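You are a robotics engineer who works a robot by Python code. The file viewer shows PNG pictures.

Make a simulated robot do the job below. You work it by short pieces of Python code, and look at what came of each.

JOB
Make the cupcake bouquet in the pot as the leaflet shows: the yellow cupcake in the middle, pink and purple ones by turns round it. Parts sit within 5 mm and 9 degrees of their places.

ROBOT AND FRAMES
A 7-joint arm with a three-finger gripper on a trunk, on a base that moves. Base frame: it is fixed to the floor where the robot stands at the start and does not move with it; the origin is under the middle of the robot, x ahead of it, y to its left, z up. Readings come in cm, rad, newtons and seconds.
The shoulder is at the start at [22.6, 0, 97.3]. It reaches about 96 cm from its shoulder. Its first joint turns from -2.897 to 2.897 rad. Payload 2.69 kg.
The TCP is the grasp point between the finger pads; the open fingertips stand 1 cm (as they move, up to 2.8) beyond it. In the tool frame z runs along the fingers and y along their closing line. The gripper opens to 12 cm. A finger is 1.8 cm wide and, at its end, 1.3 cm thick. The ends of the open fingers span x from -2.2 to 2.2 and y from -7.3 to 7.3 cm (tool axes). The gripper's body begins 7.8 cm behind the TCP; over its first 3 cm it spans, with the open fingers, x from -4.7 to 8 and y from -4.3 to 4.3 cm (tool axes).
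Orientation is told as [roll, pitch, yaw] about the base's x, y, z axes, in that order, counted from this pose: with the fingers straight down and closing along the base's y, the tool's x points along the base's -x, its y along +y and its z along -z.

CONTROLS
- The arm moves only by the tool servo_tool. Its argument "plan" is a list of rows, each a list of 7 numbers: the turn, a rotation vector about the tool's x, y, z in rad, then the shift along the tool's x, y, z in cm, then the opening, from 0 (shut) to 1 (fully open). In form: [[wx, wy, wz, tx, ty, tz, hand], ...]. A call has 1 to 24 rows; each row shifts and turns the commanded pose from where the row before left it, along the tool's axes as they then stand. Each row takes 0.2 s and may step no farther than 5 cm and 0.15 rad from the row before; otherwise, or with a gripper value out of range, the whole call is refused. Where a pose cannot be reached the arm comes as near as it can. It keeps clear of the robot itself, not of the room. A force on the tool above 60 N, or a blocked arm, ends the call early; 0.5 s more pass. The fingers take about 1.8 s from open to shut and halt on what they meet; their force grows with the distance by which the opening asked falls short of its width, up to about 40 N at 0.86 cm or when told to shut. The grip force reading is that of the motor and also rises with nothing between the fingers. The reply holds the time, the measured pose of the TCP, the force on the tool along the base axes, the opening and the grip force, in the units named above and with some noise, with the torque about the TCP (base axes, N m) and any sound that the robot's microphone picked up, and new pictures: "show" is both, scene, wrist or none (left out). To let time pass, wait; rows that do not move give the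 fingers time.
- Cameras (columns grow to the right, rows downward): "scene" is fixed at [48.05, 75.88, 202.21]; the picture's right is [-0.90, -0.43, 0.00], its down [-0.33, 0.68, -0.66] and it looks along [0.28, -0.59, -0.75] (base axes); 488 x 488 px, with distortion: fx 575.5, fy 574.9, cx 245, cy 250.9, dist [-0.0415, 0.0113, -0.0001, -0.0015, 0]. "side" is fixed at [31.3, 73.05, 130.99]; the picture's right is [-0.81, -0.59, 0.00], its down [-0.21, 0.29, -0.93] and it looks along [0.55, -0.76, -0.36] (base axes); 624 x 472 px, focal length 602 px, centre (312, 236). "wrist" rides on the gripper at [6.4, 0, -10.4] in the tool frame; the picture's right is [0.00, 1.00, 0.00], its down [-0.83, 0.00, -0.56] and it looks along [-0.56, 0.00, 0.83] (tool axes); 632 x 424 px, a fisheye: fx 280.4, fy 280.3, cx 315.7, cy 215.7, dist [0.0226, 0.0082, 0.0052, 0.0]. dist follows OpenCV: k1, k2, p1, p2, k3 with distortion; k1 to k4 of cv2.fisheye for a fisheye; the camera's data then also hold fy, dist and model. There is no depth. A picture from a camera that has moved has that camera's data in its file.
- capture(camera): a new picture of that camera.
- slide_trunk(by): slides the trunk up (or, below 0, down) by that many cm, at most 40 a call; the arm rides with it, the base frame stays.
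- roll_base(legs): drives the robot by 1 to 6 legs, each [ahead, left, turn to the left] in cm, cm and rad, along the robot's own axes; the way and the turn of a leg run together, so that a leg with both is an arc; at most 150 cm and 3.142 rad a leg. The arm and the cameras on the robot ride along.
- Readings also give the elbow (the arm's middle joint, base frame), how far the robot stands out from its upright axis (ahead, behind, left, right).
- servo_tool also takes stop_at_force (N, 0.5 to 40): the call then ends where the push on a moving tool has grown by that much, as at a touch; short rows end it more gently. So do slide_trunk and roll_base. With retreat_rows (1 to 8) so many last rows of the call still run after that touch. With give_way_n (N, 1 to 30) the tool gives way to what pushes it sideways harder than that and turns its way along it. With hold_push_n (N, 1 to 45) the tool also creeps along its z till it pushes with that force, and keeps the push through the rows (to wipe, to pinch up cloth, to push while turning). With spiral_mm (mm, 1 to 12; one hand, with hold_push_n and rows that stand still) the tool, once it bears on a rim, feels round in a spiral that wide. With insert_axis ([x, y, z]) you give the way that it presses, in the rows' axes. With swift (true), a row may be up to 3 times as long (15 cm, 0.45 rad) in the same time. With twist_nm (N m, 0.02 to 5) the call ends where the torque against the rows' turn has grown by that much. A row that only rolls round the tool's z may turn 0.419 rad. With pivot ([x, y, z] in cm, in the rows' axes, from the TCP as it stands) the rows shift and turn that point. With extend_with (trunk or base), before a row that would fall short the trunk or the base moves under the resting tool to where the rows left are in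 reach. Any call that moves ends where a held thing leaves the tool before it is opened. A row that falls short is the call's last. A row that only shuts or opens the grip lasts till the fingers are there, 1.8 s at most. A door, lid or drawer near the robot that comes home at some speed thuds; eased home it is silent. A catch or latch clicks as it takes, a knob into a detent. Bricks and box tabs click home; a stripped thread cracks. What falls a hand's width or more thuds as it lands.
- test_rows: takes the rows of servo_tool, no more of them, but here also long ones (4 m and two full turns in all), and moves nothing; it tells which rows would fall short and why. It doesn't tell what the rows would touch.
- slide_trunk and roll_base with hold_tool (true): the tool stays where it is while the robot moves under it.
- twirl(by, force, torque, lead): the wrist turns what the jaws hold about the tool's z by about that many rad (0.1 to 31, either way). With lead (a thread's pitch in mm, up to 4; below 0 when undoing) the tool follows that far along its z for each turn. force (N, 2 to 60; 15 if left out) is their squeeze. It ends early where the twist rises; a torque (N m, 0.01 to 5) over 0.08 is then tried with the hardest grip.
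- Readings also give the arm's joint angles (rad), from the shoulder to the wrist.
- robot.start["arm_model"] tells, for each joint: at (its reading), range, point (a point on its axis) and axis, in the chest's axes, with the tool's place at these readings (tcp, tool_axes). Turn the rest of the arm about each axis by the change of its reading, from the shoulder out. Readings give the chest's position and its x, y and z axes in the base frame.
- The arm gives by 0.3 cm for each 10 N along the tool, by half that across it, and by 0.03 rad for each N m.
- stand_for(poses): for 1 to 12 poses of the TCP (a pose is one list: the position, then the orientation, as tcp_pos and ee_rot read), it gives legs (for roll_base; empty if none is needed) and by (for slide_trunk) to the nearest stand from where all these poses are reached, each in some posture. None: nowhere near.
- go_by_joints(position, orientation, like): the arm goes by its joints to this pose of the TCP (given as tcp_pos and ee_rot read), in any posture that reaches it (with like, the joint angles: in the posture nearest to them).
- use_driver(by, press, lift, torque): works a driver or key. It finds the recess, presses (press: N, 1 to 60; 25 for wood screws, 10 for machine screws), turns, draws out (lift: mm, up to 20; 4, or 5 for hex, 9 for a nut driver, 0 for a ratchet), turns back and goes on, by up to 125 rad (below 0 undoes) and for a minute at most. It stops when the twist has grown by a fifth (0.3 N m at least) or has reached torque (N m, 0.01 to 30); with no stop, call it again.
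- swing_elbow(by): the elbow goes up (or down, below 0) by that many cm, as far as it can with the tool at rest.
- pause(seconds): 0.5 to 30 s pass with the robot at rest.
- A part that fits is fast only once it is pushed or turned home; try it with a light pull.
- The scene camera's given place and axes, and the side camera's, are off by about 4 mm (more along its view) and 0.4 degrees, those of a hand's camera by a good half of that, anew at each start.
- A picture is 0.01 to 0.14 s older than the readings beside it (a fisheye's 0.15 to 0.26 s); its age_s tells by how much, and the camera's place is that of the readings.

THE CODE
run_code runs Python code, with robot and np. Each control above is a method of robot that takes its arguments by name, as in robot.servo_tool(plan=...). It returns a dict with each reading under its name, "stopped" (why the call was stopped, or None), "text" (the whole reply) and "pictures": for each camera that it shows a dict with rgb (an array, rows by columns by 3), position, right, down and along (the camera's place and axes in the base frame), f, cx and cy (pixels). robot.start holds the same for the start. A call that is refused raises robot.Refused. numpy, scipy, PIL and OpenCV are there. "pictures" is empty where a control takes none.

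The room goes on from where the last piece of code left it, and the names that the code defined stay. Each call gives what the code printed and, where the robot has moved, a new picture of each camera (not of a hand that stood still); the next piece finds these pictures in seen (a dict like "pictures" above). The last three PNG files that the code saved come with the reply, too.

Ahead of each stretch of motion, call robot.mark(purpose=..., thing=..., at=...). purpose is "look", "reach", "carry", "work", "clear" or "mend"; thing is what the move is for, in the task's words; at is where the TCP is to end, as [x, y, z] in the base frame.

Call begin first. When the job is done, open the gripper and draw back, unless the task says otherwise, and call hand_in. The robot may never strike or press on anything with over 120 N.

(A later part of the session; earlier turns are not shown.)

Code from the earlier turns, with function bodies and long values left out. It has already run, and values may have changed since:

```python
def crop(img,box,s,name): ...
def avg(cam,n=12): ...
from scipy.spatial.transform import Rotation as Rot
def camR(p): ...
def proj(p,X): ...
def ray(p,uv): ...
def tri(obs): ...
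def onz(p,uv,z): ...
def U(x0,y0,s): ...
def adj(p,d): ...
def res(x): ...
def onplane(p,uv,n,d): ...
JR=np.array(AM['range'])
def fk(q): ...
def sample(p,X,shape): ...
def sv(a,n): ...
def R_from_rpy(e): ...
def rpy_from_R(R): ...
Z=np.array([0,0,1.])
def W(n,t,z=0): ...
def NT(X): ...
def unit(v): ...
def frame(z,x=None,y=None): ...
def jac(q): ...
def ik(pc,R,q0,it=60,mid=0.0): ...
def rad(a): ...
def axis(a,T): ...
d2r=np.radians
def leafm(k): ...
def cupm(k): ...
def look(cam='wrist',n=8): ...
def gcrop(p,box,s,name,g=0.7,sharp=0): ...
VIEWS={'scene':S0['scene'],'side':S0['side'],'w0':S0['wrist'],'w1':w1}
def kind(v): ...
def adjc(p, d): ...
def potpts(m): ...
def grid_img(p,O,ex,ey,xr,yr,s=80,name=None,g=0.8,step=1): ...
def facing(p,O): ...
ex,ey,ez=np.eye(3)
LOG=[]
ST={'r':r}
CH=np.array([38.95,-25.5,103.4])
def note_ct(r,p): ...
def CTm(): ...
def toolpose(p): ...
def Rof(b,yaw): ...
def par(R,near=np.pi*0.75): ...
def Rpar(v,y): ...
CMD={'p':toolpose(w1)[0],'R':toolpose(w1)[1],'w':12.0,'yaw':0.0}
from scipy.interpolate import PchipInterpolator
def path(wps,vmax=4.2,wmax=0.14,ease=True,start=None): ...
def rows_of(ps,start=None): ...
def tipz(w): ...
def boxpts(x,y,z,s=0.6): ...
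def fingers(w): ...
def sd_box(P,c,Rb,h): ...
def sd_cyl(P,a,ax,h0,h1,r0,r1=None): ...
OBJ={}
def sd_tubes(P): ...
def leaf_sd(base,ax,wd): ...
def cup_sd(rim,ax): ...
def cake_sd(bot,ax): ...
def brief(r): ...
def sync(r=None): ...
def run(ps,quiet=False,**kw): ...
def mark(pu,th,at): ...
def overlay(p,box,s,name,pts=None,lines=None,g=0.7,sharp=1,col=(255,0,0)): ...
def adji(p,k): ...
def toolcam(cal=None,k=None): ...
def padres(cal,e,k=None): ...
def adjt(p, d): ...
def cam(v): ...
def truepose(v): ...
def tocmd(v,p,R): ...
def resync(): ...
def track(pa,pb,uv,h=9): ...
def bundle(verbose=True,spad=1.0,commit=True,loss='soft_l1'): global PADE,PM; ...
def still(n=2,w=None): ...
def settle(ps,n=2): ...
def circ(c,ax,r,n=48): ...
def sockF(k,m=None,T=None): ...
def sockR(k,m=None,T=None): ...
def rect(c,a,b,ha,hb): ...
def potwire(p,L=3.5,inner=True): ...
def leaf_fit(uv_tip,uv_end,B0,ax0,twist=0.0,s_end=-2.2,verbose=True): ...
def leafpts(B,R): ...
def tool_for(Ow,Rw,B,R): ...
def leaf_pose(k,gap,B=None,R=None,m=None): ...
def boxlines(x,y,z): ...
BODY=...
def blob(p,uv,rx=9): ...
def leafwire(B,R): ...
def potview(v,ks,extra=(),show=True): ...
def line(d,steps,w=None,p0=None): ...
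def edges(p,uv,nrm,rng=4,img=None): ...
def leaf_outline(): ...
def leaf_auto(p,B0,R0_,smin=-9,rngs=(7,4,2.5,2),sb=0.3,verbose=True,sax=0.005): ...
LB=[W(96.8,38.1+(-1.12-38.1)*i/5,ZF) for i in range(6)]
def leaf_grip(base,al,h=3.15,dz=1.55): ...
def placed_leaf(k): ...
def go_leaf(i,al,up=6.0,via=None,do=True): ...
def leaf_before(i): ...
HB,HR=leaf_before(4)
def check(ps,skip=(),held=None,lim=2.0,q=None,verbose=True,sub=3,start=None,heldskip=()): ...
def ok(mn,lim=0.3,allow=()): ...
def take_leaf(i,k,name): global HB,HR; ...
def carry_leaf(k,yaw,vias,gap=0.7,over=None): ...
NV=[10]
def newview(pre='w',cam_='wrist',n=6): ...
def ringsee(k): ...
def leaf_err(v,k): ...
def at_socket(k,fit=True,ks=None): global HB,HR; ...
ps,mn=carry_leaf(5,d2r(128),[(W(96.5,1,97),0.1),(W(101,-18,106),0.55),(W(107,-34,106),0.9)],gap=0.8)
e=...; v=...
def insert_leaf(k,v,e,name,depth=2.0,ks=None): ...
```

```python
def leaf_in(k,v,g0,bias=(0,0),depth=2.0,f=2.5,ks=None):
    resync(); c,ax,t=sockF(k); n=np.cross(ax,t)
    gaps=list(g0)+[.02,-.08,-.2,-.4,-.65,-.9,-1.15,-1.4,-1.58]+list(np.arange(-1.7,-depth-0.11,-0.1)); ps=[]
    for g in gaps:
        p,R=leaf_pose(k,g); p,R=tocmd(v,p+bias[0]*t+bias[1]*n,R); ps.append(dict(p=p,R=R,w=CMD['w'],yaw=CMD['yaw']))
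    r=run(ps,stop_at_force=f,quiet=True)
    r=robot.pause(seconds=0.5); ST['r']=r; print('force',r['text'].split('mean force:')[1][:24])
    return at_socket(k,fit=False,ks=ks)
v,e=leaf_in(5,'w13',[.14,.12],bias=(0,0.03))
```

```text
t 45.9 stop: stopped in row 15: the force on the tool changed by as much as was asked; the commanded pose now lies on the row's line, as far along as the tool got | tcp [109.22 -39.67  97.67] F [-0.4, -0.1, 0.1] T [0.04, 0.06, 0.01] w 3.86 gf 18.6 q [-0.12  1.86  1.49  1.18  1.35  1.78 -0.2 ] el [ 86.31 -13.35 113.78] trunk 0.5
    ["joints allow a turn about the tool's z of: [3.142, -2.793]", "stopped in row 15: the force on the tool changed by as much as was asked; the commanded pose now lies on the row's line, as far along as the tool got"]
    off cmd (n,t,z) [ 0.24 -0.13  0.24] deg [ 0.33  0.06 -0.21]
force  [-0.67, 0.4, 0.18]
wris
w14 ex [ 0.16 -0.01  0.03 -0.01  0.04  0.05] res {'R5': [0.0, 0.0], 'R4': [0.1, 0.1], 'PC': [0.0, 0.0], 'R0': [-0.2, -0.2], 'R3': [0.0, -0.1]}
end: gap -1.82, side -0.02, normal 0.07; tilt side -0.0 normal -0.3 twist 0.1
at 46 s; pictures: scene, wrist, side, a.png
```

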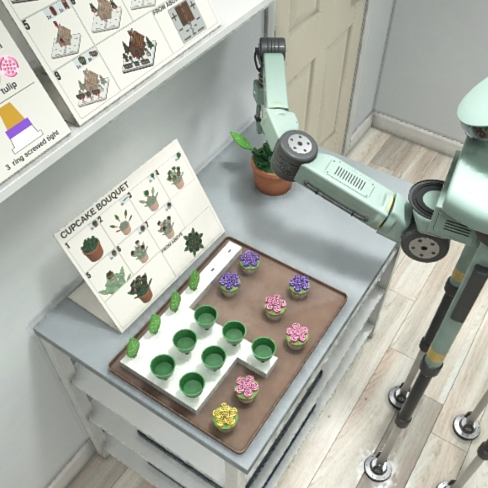

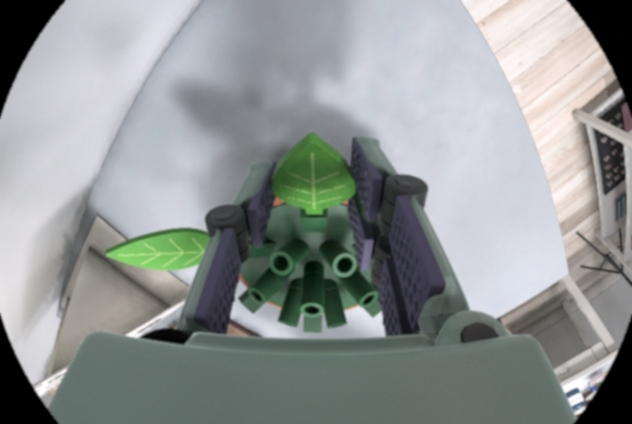

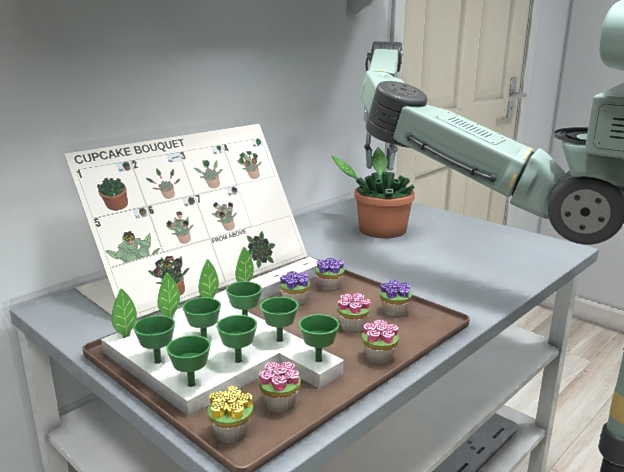

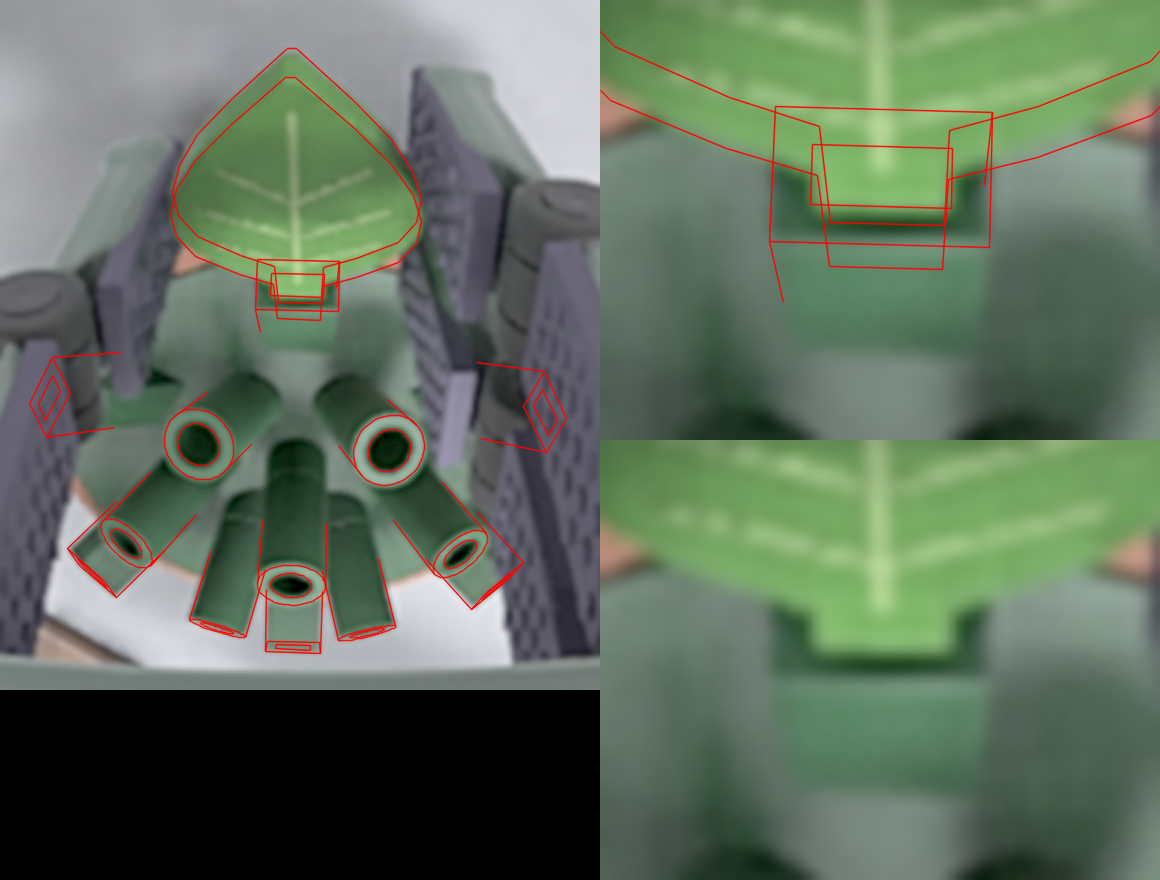

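```python
def release_leaf(k,name):
    mark('clear',name,CMD['p']-6*CMD['R'][:,2]); resync(); run(still(1,5.3),quiet=True); placed_leaf(k)
release_leaf(5,'leaf 2')
ps,gp,gR=go_leaf(3,45)
q,mn=check(ps,verbose=False)
if ok(mn,allow=('f5',)):
    mark('reach','leaf 3',gp); r=run(ps); HB,HR=leaf_before(3)
```

```text
26 rows; ikerr 0.00 q_end [-1.74  1.29  1.33  2.07  1.82  1.13 -0.14] margin [1.11 0.19 1.08 0.48 1.04 0.16 2.59] elbow z min 94 near: [('fing-L4', 0.5, 17), ('fing-f5', 0.6, 0), ('fing-foam', 0.9, 23), ('fing-pur2', 1.1, 23), ('body-c3', 1.2, 23), ('fing-L3', 1.2, 22)]
t 50.3 stop: None | tcp [ 98.85  -2.09 102.89] F [-0.2, -1.3, 1.0] T [0.01, -0.01, 0.0] w 5.55 gf 0.0 q [-1.29  1.77  1.12  1.97  1.46  1.55 -0.38] el [ 60.21  15.5  112.05] trunk 0.5
    ["joints allow a turn about the tool's z of: [3.316, -2.618]"]
    off cmd (n,t,z) [0.15 0.02 0.16] deg [-0.11  0.08 -0.15]
t 53.2 stop: None | tcp [95.6  14.62 89.18] F [0.5, -0.6, 0.0] T [0.02, 0.01, 0.0] w 5.21 gf 0.1 q [-1.73  1.26  1.3   2.07  1.83  1.17 -0.13] el [45.02 15.27 92.74] trunk 0.5
    ['mean force: [-0.14, 0.22, 0.36]', "joints allow a turn about the tool's z of: [3.142, -3.142]"]
    off cmd (n,t,z) [-0.08 -0.11  0.03] deg [0.04 0.16 0.11]
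leaf in tool [-2.44  0.07  3.76] end [-3.98  0.1   5.33] alpha 44.4 side -0.7 twist 0.3 rms 0.62 off -0.94
   expected [-2.23 -0.04  3.95] widest at [-0.23  0.03  1.51]
at 53 s; pictures: scene, wrist, side, a.png
```

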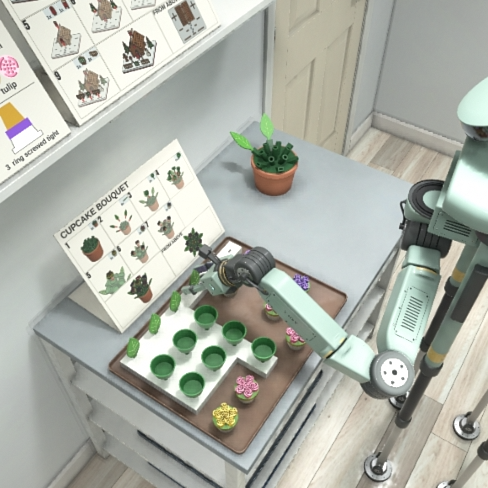

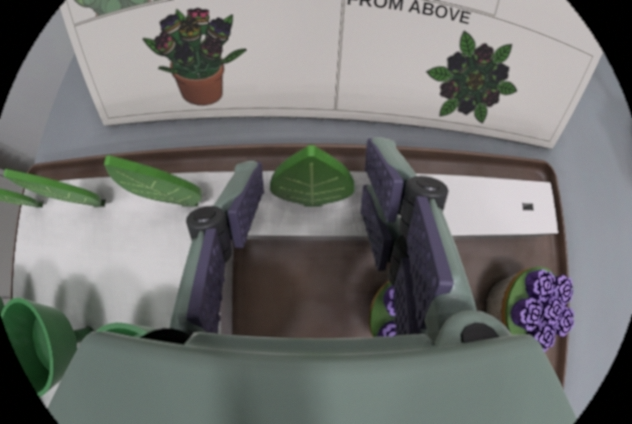

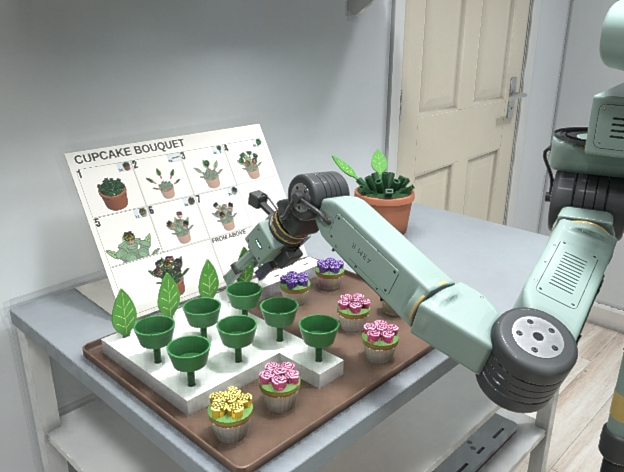

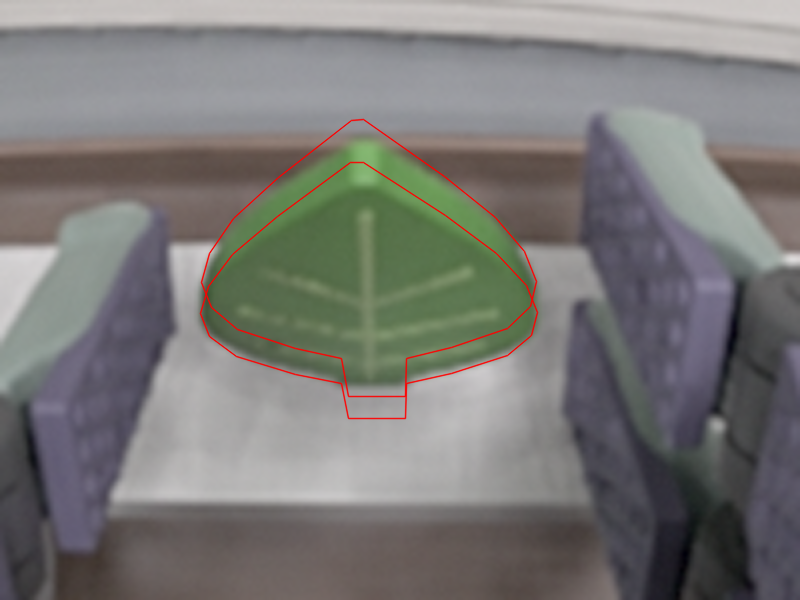

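```python
_edges=edges
def greenimg(p):
    I=p['rgb']; return np.stack([2.0*(I[...,1]-(I[...,0]+I[...,2])/2),0.35*I.mean(-1)],-1)
def edges(p,uv,nrm,rng=4,img=None): return _edges(p,uv,nrm,rng,greenimg(p) if img is None else img)
h=(HB,HR)
for v,b,R_ in(('w6',np.array([-2.54,.08,3.64]),frame([.74,0,-.672],y=ey)),('w8',np.array([-2.54,.08,3.64]),frame([.74,0,-.672],y=ey)),('w12',np.array([-2.69,.12,3.62]),frame([.75,0,-.66],y=ey))): leaf_auto(VIEWS[v],b,R_)
HB,HR=leaf_before(3)
def take_leaf(i,k,name):
    global HB,HR
    resync(); run(still(2,3.35),quiet=True); OBJ.pop(f'L{i+1}',None)
    r=ST['r']; print('grip',r['grip_width'],r['grip_force']); assert 3.7<r['grip_width']<4.05
    mark('carry',name,leaf_pose(k,-1.9)[0])
    r=run(path([(CMD['p']+3.0*Z,CMD['R'],CMD['w'])],vmax=1.0,ease=False),stop_at_force=8,quiet=True); assert not r['stopped']
take_leaf(3,4,'leaf 3')
print(NT(leaf_pose(4,.7)[0]))
ps,mn=carry_leaf(4,d2r(68),[(W(96,10,97),0.08),(W(97,-14,105),0.5),(W(98,-35,105),0.88)],gap=0.8)
if ok(mn): r=run(ps); v,e=at_socket(4)
```

```text
leaf in tool [-2.52  0.07  3.67] end [-4.15  0.06  5.14] alpha 47.8 side 0.2 twist -0.3 rms 0.24 off -0.71
leaf in tool [-2.53  0.07  3.65] end [-4.17  0.07  5.12] alpha 48.0 side 0.2 twist -0.6 rms 0.40 off -0.50
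leaf in tool [-2.68  0.11  3.63] end [-4.34  0.13  5.08] alpha 49.1 side -0.5 twist -0.2 rms 0.42 off -0.58
leaf in tool [-2.41  0.01  3.79] end [-3.93  0.01  5.38] alpha 43.6 side 0.1 twist -0.1 rms 0.15 off -0.90
   expected [-2.23 -0.04  3.95] widest at [-0.24  0.02  1.5 ]
grip 3.86 17.0
[ 99.49 -44.42  99.06]
25 rows; ikerr 0.00 q_end [-0.11  1.94  1.47  1.47  1.27  1.79  0.55] margin [1.17 0.15 1.09 0.42 1.1  0.16 2.45] elbow z min 96 near: [('held-tubes', 0.8, 21), ('held-foam', 1.3, 0), ('held-pot', 2.3, 21)]
t 58.8 stop: None | tcp [ 96.99 -19.07 104.86] F [0.5, -0.3, -0.2] T [-0.04, 0.0, 0.03] w 3.86 gf 17.2 q [-0.95  1.97  1.13  2.02  1.34  1.65  0.05] el [ 70.08   8.64 118.38] trunk 0.5
    ["joints allow a turn about the tool's z of: [2.967, -2.967]"]
    off cmd (n,t,z) [-0.11 -0.04 -0.05] deg [ 0.18  0.   -0.02]
t 61.5 stop: None | tcp [ 99.18 -44.56  98.99] F [0.2, -0.2, 0.3] T [-0.01, 0.0, 0.0] w 3.86 gf 16.7 q [-0.11  1.95  1.48  1.49  1.26  1.78  0.55] el [ 85.34 -13.96 116.89] trunk 0.5
    ['mean force: [0.38, -0.2, -0.18]', "joints allow a turn about the tool's z of: [2.443, -3.491]"]
    off cmd (n,t,z) [-0.2  -0.02 -0.13] deg [-0.12 -0.3  -0.39]
w15 ex [ 0.11 -0.06  0.01  0.03  0.04 -0.03] res {'R4': [-0.1, 0.3], 'R3': [-0.0, -0.0], 'PC': [-0.0, 0.1], 'R5': [-0.1, -0.1], 'R2': [0.3, -0.3]}
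leaf in tool [-2.43  0.04  3.77] end [-3.94  0.02  5.37] alpha 43.5 side 0.5 twist 0.3 rms 0.34 off -0.64
end: gap 0.84, side -0.08, normal -0.21; tilt side -0.9 normal 0.1 twist -0.4
at 62 s; pictures: scene, wrist, side, a.png
```

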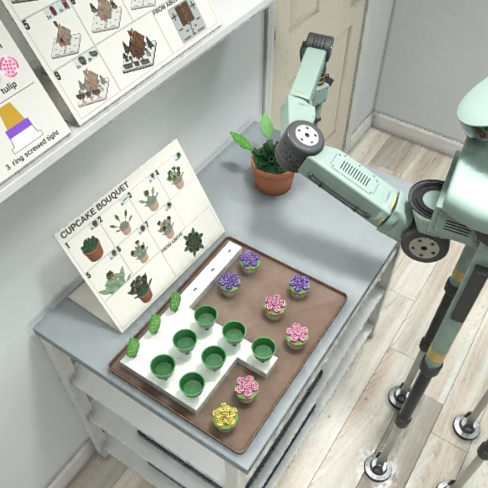

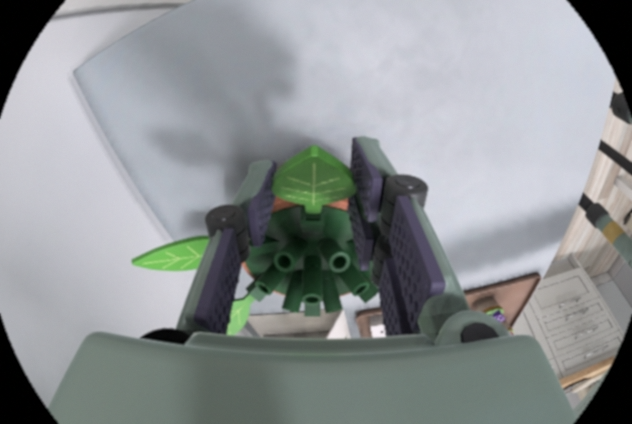

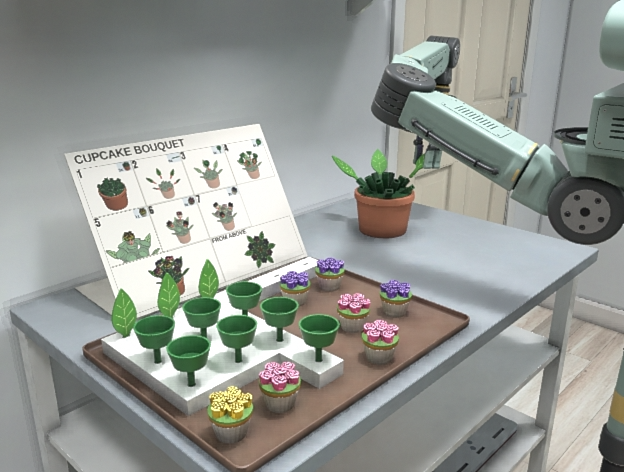

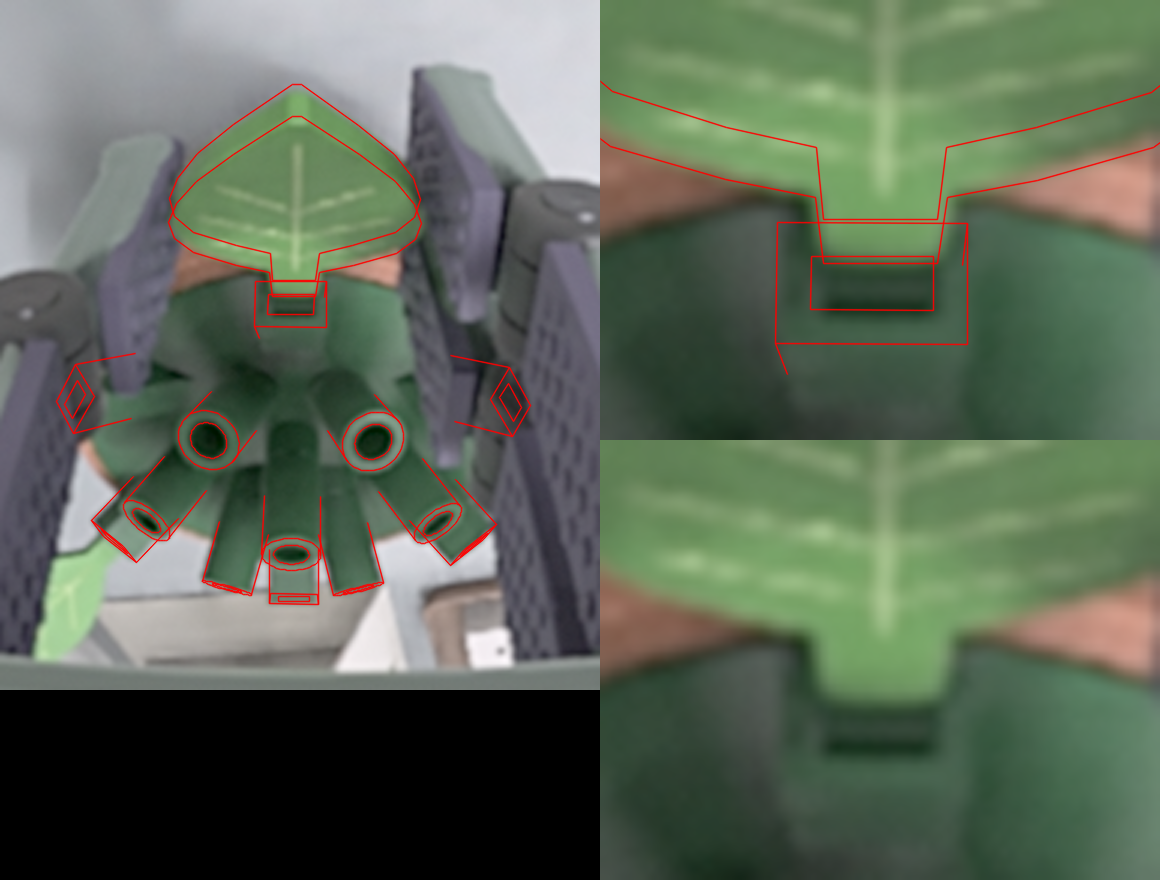

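```python
def insert_leaf(k,v,e,bias=(-0.03,0.04),ks=None):
    c,ax,t=sockF(k); n=np.cross(ax,t)
    if max(abs(e[1]-bias[0]),abs(e[2]-bias[1]))>0.05 or max(np.abs(e[3:]))>1.0:
        ps=[]; resync()
        for g in(e[0]-0.15,0.5,0.32):
            p,R=leaf_pose(k,g); p,R=tocmd(v,p+bias[0]*t+bias[1]*n,R); ps.append(dict(p=p,R=R,w=CMD['w'],yaw=CMD['yaw']))
        run(settle(ps,2),quiet=True); v,e=at_socket(k,fit=False,ks=ks)
        if max(abs(e[1]),abs(e[2]))>0.2: print('still off'); return v,e
        g0=[e[0]-0.06,0.15]
    else: g0=[.6,.4,.25,.13]
    return leaf_in(k,v,g0,bias=bias,ks=ks)
v,e=insert_leaf(4,v,e)
```

```text
w16 ex [ 0.05 -0.13  0.16  0.    0.03  0.06] res {'R4': [0.1, 0.1], 'R3': [0.0, -0.1], 'PC': [-0.0, 0.0], 'R5': [-0.0, -0.1], 'R2': [-0.1, 0.1]}
end: gap 0.26, side 0.00, normal 0.15; tilt side 0.0 normal -0.3 twist 0.2
t 66.5 stop: stopped in row 16: the force on the tool changed by as much as was asked; the commanded pose now lies on the row's line, as far along as the tool got | tcp [ 99.87 -42.49  97.46] F [0.3, -1.3, -0.1] T [-0.03, 0.0, 0.0] w 3.86 gf 16.1 q [-0.17  1.93  1.48  1.52  1.27  1.77  0.57] el [ 85.2  -12.1  116.14] trunk 0.5
    ["joints allow a turn about the tool's z of: [2.443, -3.665]", "stopped in row 16: the force on the tool changed by as much as was asked; the commanded pose now lies on the row's line, as far along as the tool got"]
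    off cmd (n,t,z) [-0.01 -0.11  0.1 ] deg [-0.2  -0.07  0.02]
force  [0.26, -0.37, 0.14]
wri
w17 ex [ 0.1  -0.12  0.08 -0.01  0.04  0.02] res {'R4': [-0.0, 0.0], 'R3': [-0.0, 0.1], 'PC': [-0.1, 0.0], 'R5': [0.0, -0.2], 'R2': [0.1, -0.1]}
end: gap -1.86, side -0.02, normal 0.05; tilt side -0.0 normal 0.2 twist -0.1
at 67 s; pictures: scene, wrist, side, a.png
```

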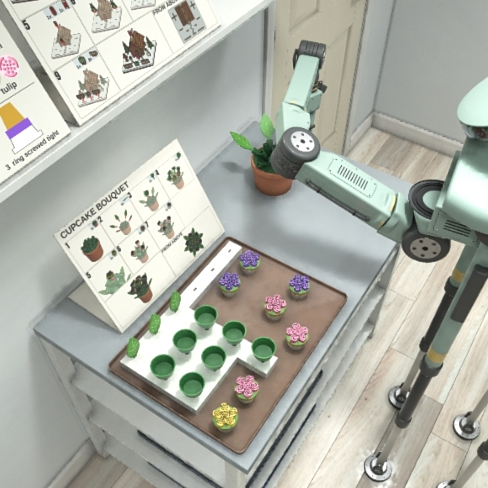

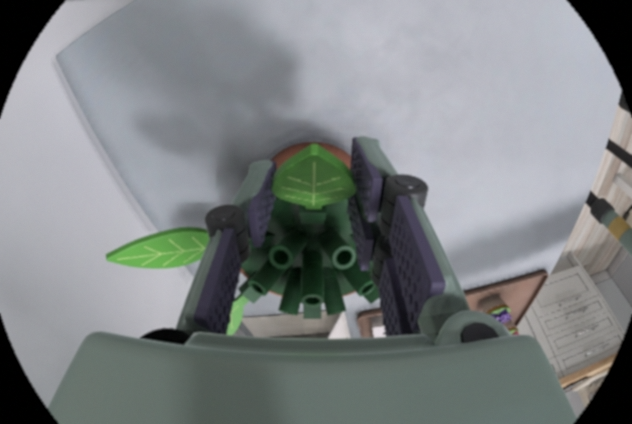

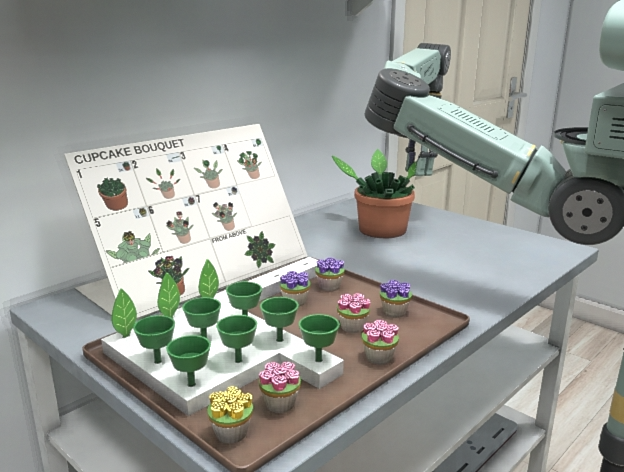

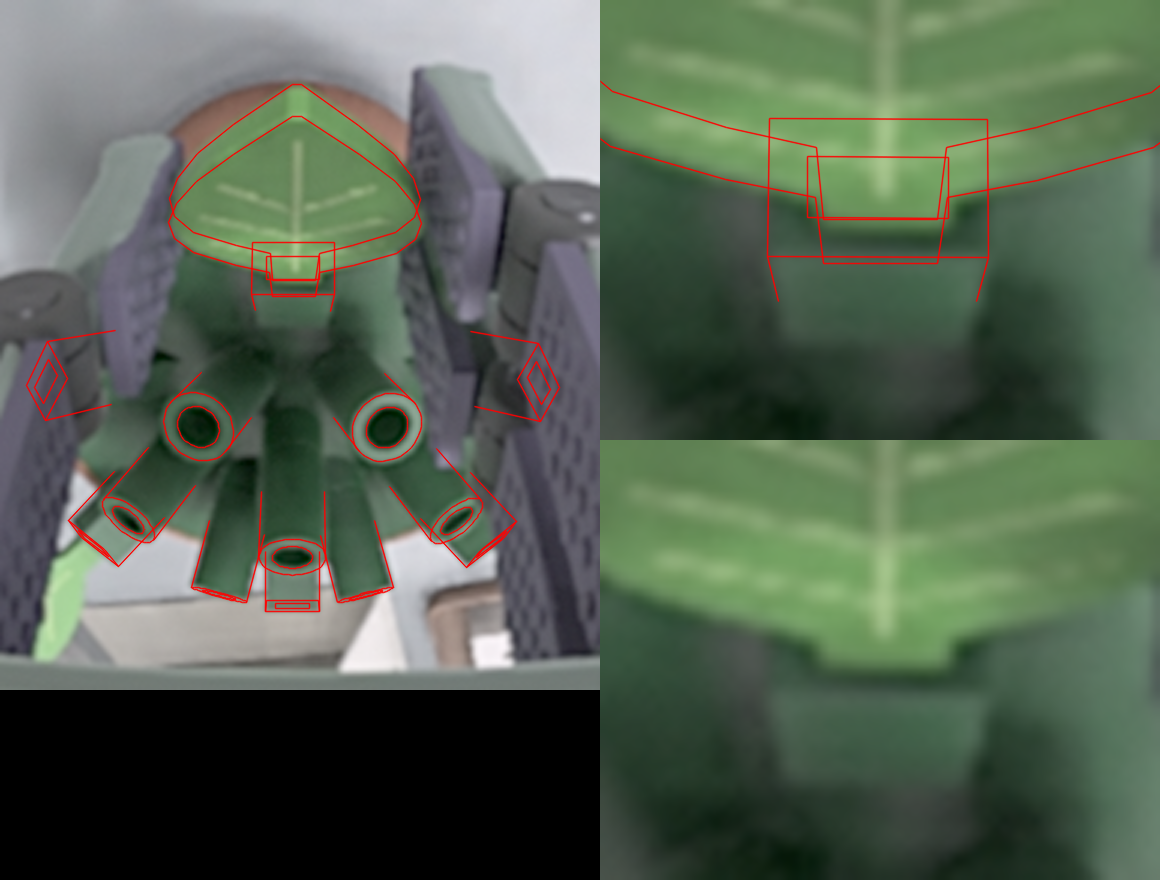

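```python
def run(ps,quiet=False,**kw):
    assert len(ps)<=24
    rows=rows_of(ps); A=np.array(rows)
    if np.linalg.norm(A[:,:3],axis=1).max()>0.149 or np.linalg.norm(A[:,3:6],axis=1).max()>4.98: kw['swift']=True
    r=robot.servo_tool(plan=rows,**kw); ST['r']=r; LOG.append({k:v for k,v in r.items() if k!='pictures'})
    tp,tR=sync(r); ST['p'],ST['R']=tp,tR
    dp=tp-ps[-1]['p']; dr=Rot.from_matrix(tR@ps[-1]['R'].T).as_rotvec()
    if not quiet or r['stopped']: brief(r); print('    off cmd (n,t,z)',NT(dp),'deg',NT(dr)*57.3)
    CMD.update(ps[-1])
    if r['stopped'] or np.linalg.norm(dp)>0.6: CMD.update(p=tp,R=tR,yaw=par(tR,CMD['yaw'])[1])
    return r
def brief(r):
    print('t',r['clock'],'stop:',(r['stopped'] or '')[:60],'| tcp',NT(np.array(r['tcp_pos'])),'F',r['contact_force'],'w',r['grip_width'],'gf',r['grip_force'],'q',np.array(r['joint angles']),'el',NT(np.array(r['elbow'])),'trunk',r['trunk travel left (down, up)'][1])
    ex=[l for l in r['text'].split('\n') if l.split(':')[0] not in ('clock','tcp_pos','ee_rot','contact_force','wrist_torque','grip_width','grip_force','joint angles','elbow','trunk travel left (down, up)','robot x, y, heading','stands out','chest position','chest axes') and not l.startswith(('joints allow','stopped in','wrist','scene'))]
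    if ex: print('   ',ex)
def sweep(wps,n=22,v=4.2,w=0.135,start=None,vs=1.5,ve=1.0,acc=0.45):
    """one smooth path of at most n rows, slow at both ends"""
    s0=start or CMD; vv,y=par(s0['R'],s0['yaw']); K=[np.r_[s0['p'],vv,y,s0['w']]]
    for wp in wps:
        vv,y=par(wp[1],wp[3] if len(wp)>3 else y); K.append(np.r_[wp[0],vv,y,wp[2]])
    K=np.array(K); d=np.maximum(np.linalg.norm(np.diff(K[:,:3],axis=0),axis=1)/v,np.linalg.norm(np.diff(K[:,3:7],axis=0),axis=1)/w)+1e-3
    D=PchipInterpolator(np.r_[0,np.cumsum(d)],K)(np.linspace(0,d.sum(),600)); Rs=Rot.from_rotvec(D[:,3:6])*Rot.from_rotvec(D[:,6:7]*Z)
    c=np.r_[0,np.cumsum(np.maximum(np.linalg.norm(np.diff(D[:,:3],axis=0),axis=1)/v,(Rs[:-1].inv()*Rs[1:]).magnitude()/w)+1e-9)]
    prof=lambda m,top:np.minimum(top,np.minimum(vs/v+acc*0.7*np.arange(m),ve/v+acc*0.55*np.arange(m)[::-1]))
    for m in range(1,n+1):
        st=prof(m,1.0)
        if st.sum()>=c[-1]: break
    top=1.0
    while st.sum()<c[-1] and top<3: top+=0.02; st=prof(n,top)
    out=[]
    for cc in np.cumsum(st)/st.sum()*c[-1]:
        k=np.array([np.interp(cc,c,D[:,j]) for j in range(8)]); out.append(dict(p=k[:3],R=Rpar(k[3:6],k[6]),w=k[7],yaw=k[6]))
    if top>1.08: print('speed x%.2f'%top)
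    return out
def blend(Ra,ya,Rb,yb,f,g=None):
    v0,y0=par(Ra,ya); v1,y1=par(Rb,yb); g=f if g is None else g; y=y0*(1-f)+y1*f; return Rpar(v0*(1-g)+v1*g,y),y
def go_leaf(i,al,up=6.5):
    resync(); gp,gR=leaf_grip(LB[i],d2r(al)); p0=CMD['p']; Rc=CMD['R']
    a=p0-up*Rc[:,2]; pre=gp-2.0*gR[:,2]+5.0*Z; f=0.55; m=a*(1-f)+pre*f; m[2]=max(a[2],pre[2])+0.5
    Rm,ym=blend(Rc,CMD['yaw'],gR,np.pi,0.6,0.45)
    ps=settle(sweep([(a,Rc,5.6),(m,Rm,5.6,ym),(pre,gR,5.4,np.pi),(gp,gR,5.2,np.pi)]),2)
    q,mn=check(ps,lim=2.0); return ps,gp,mn
def carry_leaf(k,yaw,vias,gap=0.8,over=None):
    resync(); p1,R1=leaf_pose(k,gap); c,ax,t=sockF(k); y1=par(R1,yaw)[1]; wps=[]
    for P,f in vias: Rm,ym=blend(CMD['R'],CMD['yaw'],R1,y1,f); wps.append((P,Rm,CMD['w'],ym))
    wps+=[(p1+(1.6*ax+0.8*Z if over is None else over),R1,CMD['w'],y1),(p1,R1,CMD['w'],y1)]
    ps=settle(sweep(wps,ve=0.6),2); q,mn=check(ps,held=leafpts(HB,HR),lim=2.5); return ps,mn
release_leaf(4,'leaf 3')
ps,gp,mn=go_leaf(2,41)
if ok(mn,allow=('f4',)):
    mark('reach','leaf 4',gp); r=run(ps); HB,HR=leaf_before(2)
```

```text
24 rows; ikerr 0.00 q_end [-1.69  1.32  1.28  1.81  1.7   1.19  0.08] margin [1.18 0.13 1.09 0.56 1.16 0.16 2.41] elbow z min 96 near: [('fing-L3', 0.5, 20), ('fing-f4', 0.6, 0), ('fing-foam', 0.9, 21), ('fing-L2', 1.2, 20), ('body-c3', 1.5, 21), ('body-c2', 1.8, 21)]
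t 72.9 stop:  | tcp [95.31 22.57 89.02] F [0.3, 0.2, 0.0] w 5.24 gf 0.1 q [-1.69  1.31  1.26  1.82  1.71  1.21  0.07] el [46.07 16.09 95.12] trunk 0.5
    ['mean force: [0.14, 0.16, -0.14]']
    off cmd (n,t,z) [-0.31  0.12 -0.13] deg [ 0.23 -0.1   0.39]
leaf in tool [-1.94  0.19  4.  ] end [-3.35  0.18  5.69] alpha 39.8 side 0.1 twist -0.5 rms 0.15 off -0.91
   expected [-1.8   0.22  4.12] widest at [0.07 0.19 1.58]
at 73 s; pictures: scene, wrist, side, a.png
```

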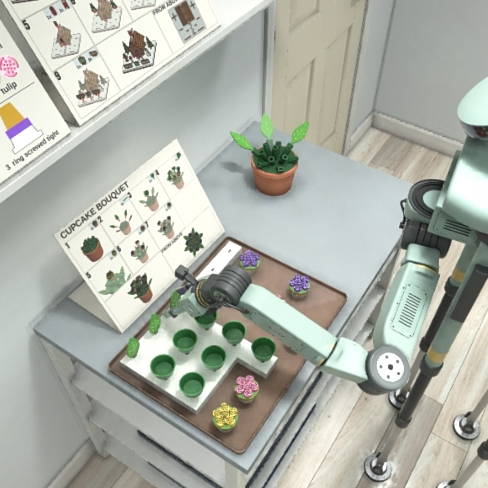

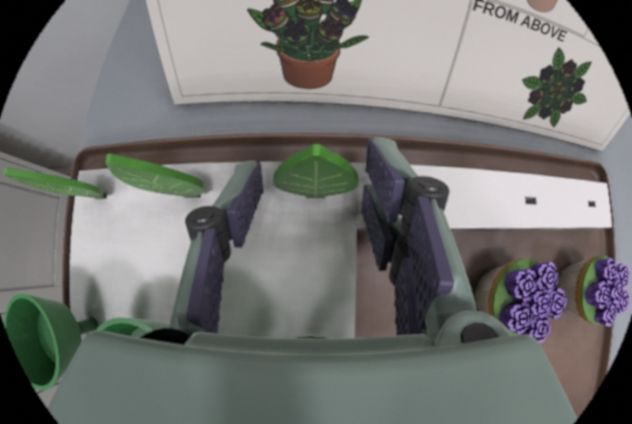

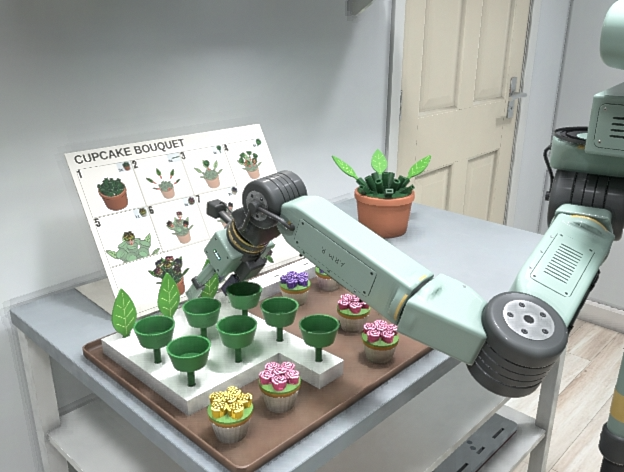

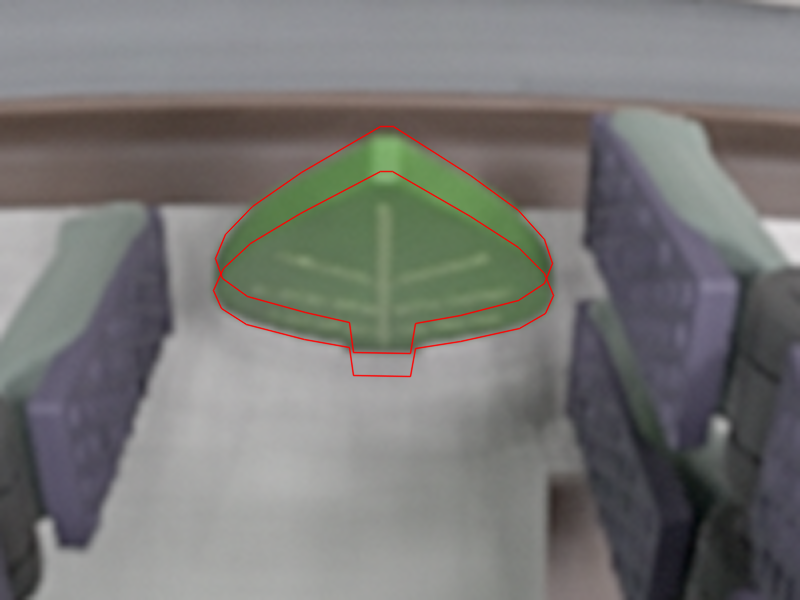

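```python
def take_leaf(i,k,name):
    global HB,HR
    resync(); wpt=HB+3.15*HR[:,2]; d=np.array([wpt[0]+0.19,wpt[1]-0.07,0]); d=d if np.linalg.norm(d)>0.13 else d*0
    p0=CMD['p'].copy(); R_=CMD['R']; ps=[dict(CMD,p=p0+R_@d,w=4.6)] if d.any() else []
    ps+=[dict(CMD,p=p0+R_@d,w=3.3) for j in range(2)]
    run(ps,quiet=True); OBJ.pop(f'L{i+1}',None); HB=HB-R_.T@(ST['p']-p0)
    r=ST['r']; print('grip',r['grip_width'],r['grip_force'],'F',r['contact_force']); assert 3.7<r['grip_width']<4.05
    HB,HR=leaf_auto(look(n=4),HB,HR,smin=.5)
    mark('carry',name,leaf_pose(k,-1.9)[0])
    r=run(path([(CMD['p']+3.0*Z,CMD['R'],CMD['w'])],vmax=1.0,ease=False),stop_at_force=8,quiet=True); assert not r['stopped']
take_leaf(2,3,'leaf 4')
print(NT(leaf_pose(3,.8)[0]))
ps,mn=carry_leaf(3,d2r(8),[(W(95,18,97),0.08),(W(91,-10,104),0.55),(W(89,-29,103.5),0.92)])
if ok(mn): r=run(ps); v,e=at_socket(3)
```

```text
grip 3.89 19.2 F [-0.3, 0.0, 1.6]
leaf in tool [-2.23  0.05  4.03] end [-3.64  0.04  5.72] alpha 39.7 side 0.3 twist -0.6 rms 0.12 off -0.89
[ 90.86 -36.33  99.2 ]
speed x1.24
24 rows; ikerr 0.00 q_end [-0.48  1.94  1.26  2.03  1.28  1.7   1.38] margin [1.19 0.17 1.3  0.32 1.21 0.29 1.62] elbow z min 98 near: [('held-tubes', 0.8, 21), ('held-foam', 1.3, 0), ('held-pot', 2.3, 21)]
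t 80.5 stop:  | tcp [ 90.82 -36.31  99.02] F [-0.3, -0.2, 0.4] w 3.89 gf 19.8 q [-0.5   1.98  1.28  2.04  1.25  1.66  1.4 ] el [ 80.43  -1.92 118.22] trunk 0.5
    ['mean force: [0.31, -0.09, -0.35]']
    off cmd (n,t,z) [-0.12  0.08 -0.03] deg [-0.36  0.25 -0.26]
w18 ex [ 0.03 -0.23  0.08 -0.01  0.05  0.11] res {'R3': [0.0, 0.0], 'R2': [0.0, 0.1], 'PC': [0.1, -0.1], 'R4': [-0.1, -0.4], 'R1': [-0.1, 0.1]}
leaf in tool [-2.25  0.09  4.02] end [-3.65  0.1   5.71] alpha 39.8 side -0.1 twist -0.7 rms 0.23 off -0.74
end: gap 0.81, side 0.11, normal -0.19; tilt side 0.0 normal 0.3 twist 0.1
at 81 s; pictures: scene, wrist, side, a.png
```

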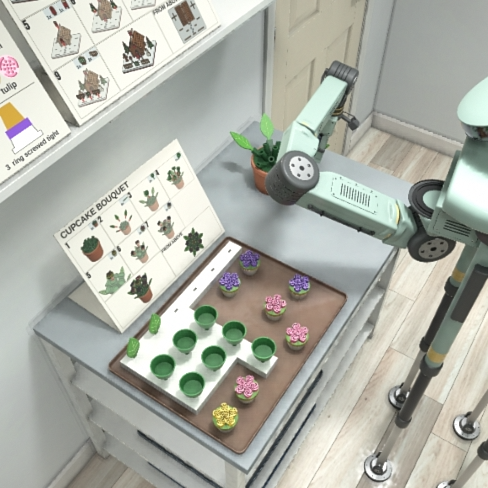

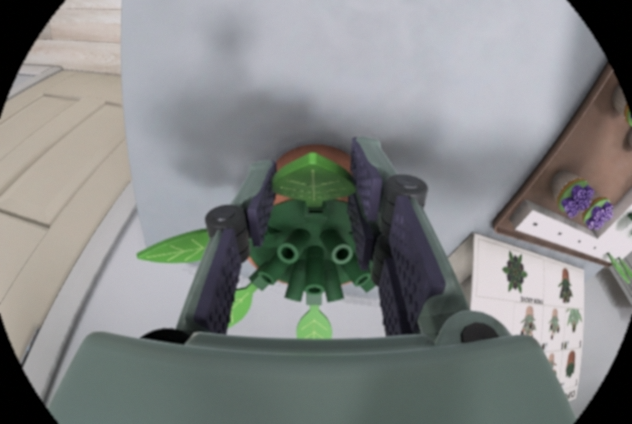

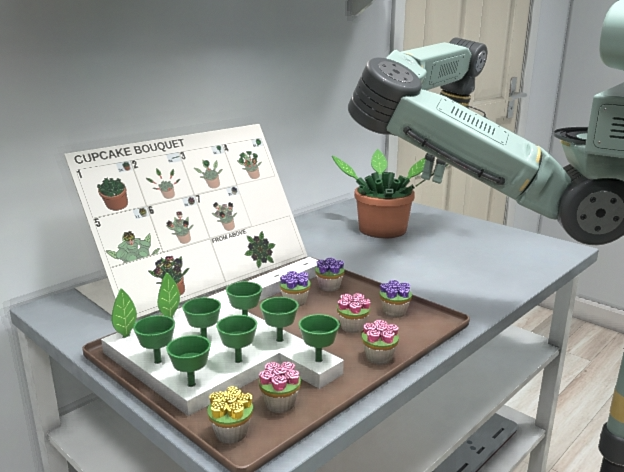

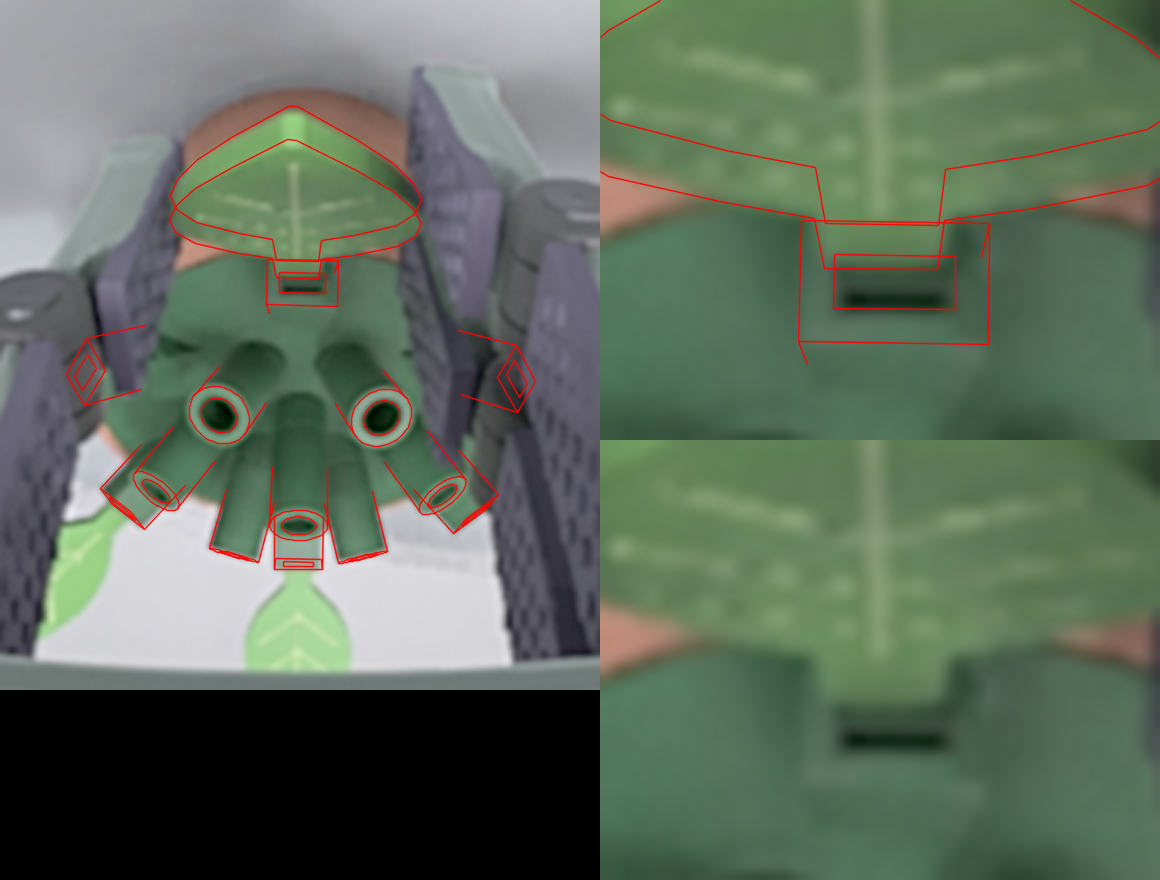

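```python
v,e=insert_leaf(3,v,e,bias=(-0.01,0.02))
```

```text
w19 ex [ 0.14 -0.07  0.01 -0.01  0.05  0.03] res {'R3': [-0.1, 0.1], 'R2': [0.1, 0.1], 'PC': [-0.1, -0.0], 'R4': [-0.1, -0.3], 'R1': [0.2, -0.1]}
end: gap 0.28, side -0.08, normal 0.11; tilt side 0.2 normal -0.3 twist 0.2
t 83.2 stop: stopped in row 5: the force on the tool changed by as much a | tcp [ 91.33 -36.01  98.79] F [0.5, 0.3, 0.3] w 3.89 gf 19.9 q [-0.51  1.97  1.29  2.03  1.27  1.65  1.41] el [ 80.25  -1.64 118.18] trunk 0.4
    off cmd (n,t,z) [-1.7  -0.35  1.36] deg [ 0.24 -0.26 -0.  ]
force  [0.33, -0.12, 0.27]
wri
w20 ex [ 0.14 -0.07 -0.04 -0.04  0.01  0.1 ] res {'R3': [-0.0, -0.1], 'R2': [0.0, 0.1], 'PC': [0.1, 0.0], 'R4': [-0.4, -0.6], 'R1': [0.1, 0.2]}
end: gap 0.09, side -0.07, normal 0.03; tilt side 0.1 normal 0.2 twist 0.0
at 84 s; pictures: scene, wrist, side, a.png
```

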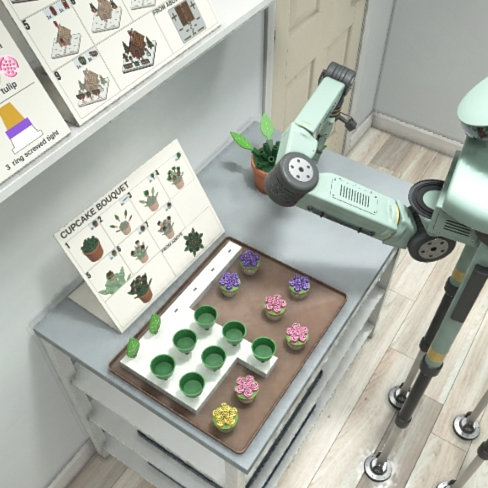

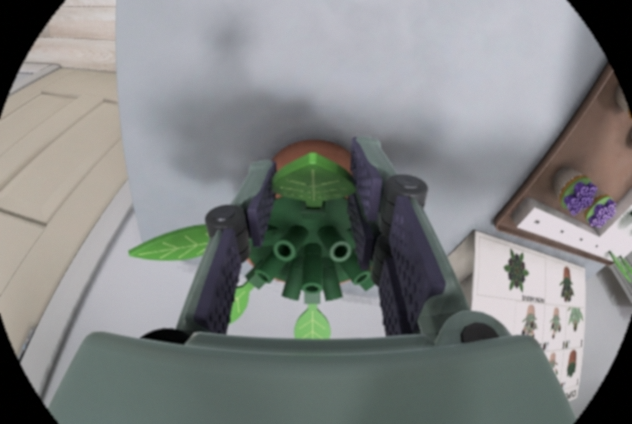

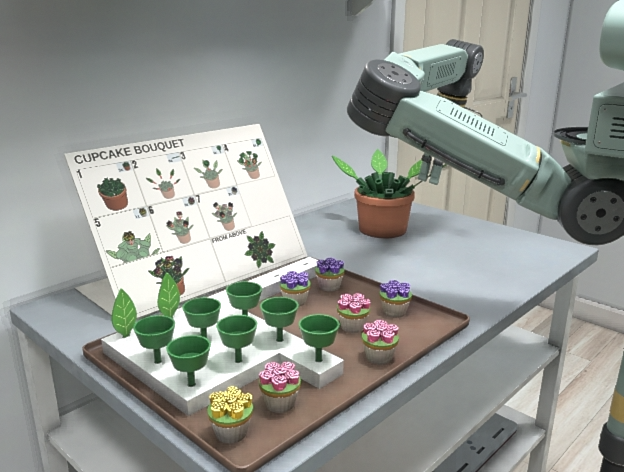

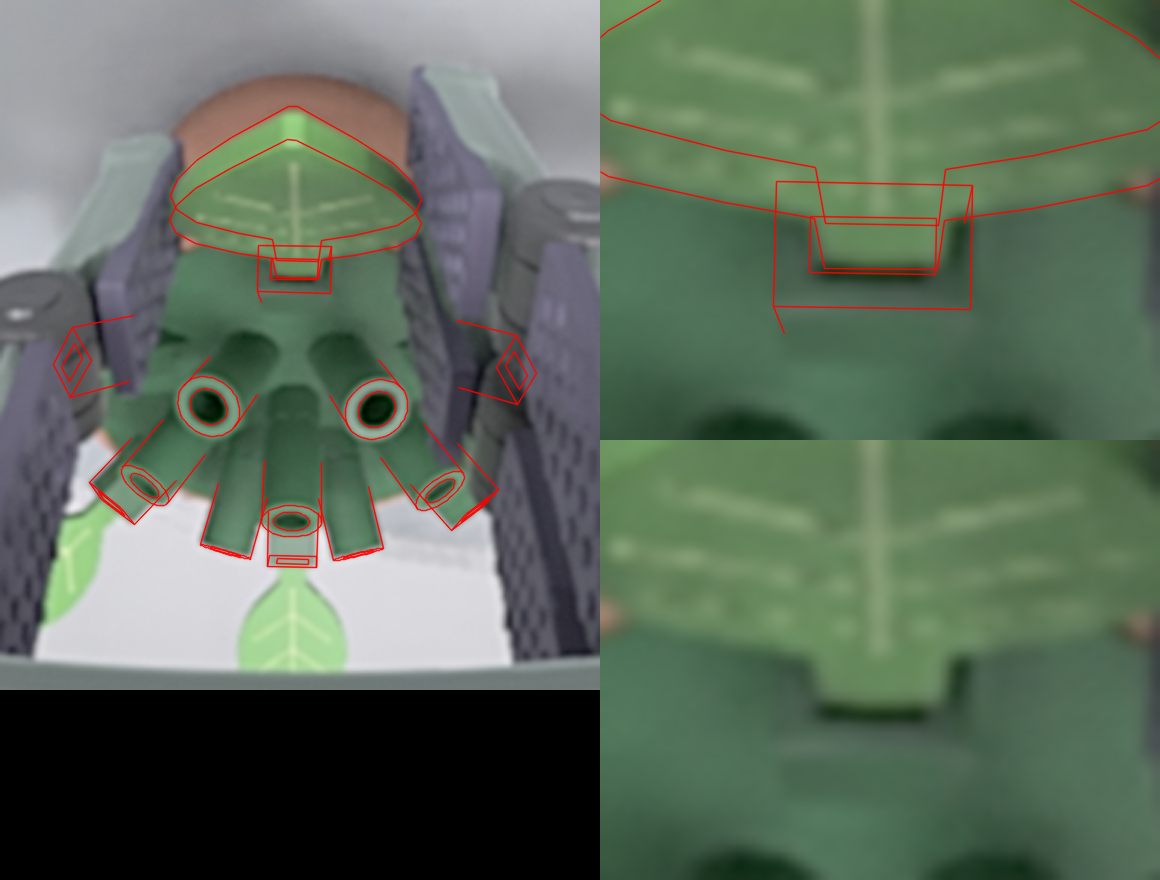

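```python
v,e=leaf_in(3,v,[.15,.13],bias=(0.03,0.02))
```

```text
t 85.1 stop: stopped in row 4: the force on the tool changed by as much a | tcp [ 91.26 -36.14  98.73] F [-0.4, 0.1, 0.2] w 3.89 gf 19.4 q [-0.51  1.97  1.28  2.04  1.27  1.65  1.4 ] el [ 80.29  -1.73 118.29] trunk 0.4
    off cmd (n,t,z) [-1.72 -0.49  1.43] deg [-0.02 -0.21 -0.08]
force  [-0.01, 0.1, -0.15]
wri
w21 ex [ 0.13 -0.06  0.02 -0.01  0.06  0.05] res {'R3': [-0.0, 0.1], 'R2': [0.0, 0.3], 'PC': [0.1, -0.0], 'R4': [-0.3, -0.5], 'R1': [0.1, -0.1]}
end: gap 0.12, side 0.05, normal -0.05; tilt side -0.1 normal -0.1 twist -0.1
at 86 s; pictures: scene, wrist, side, a.png
```

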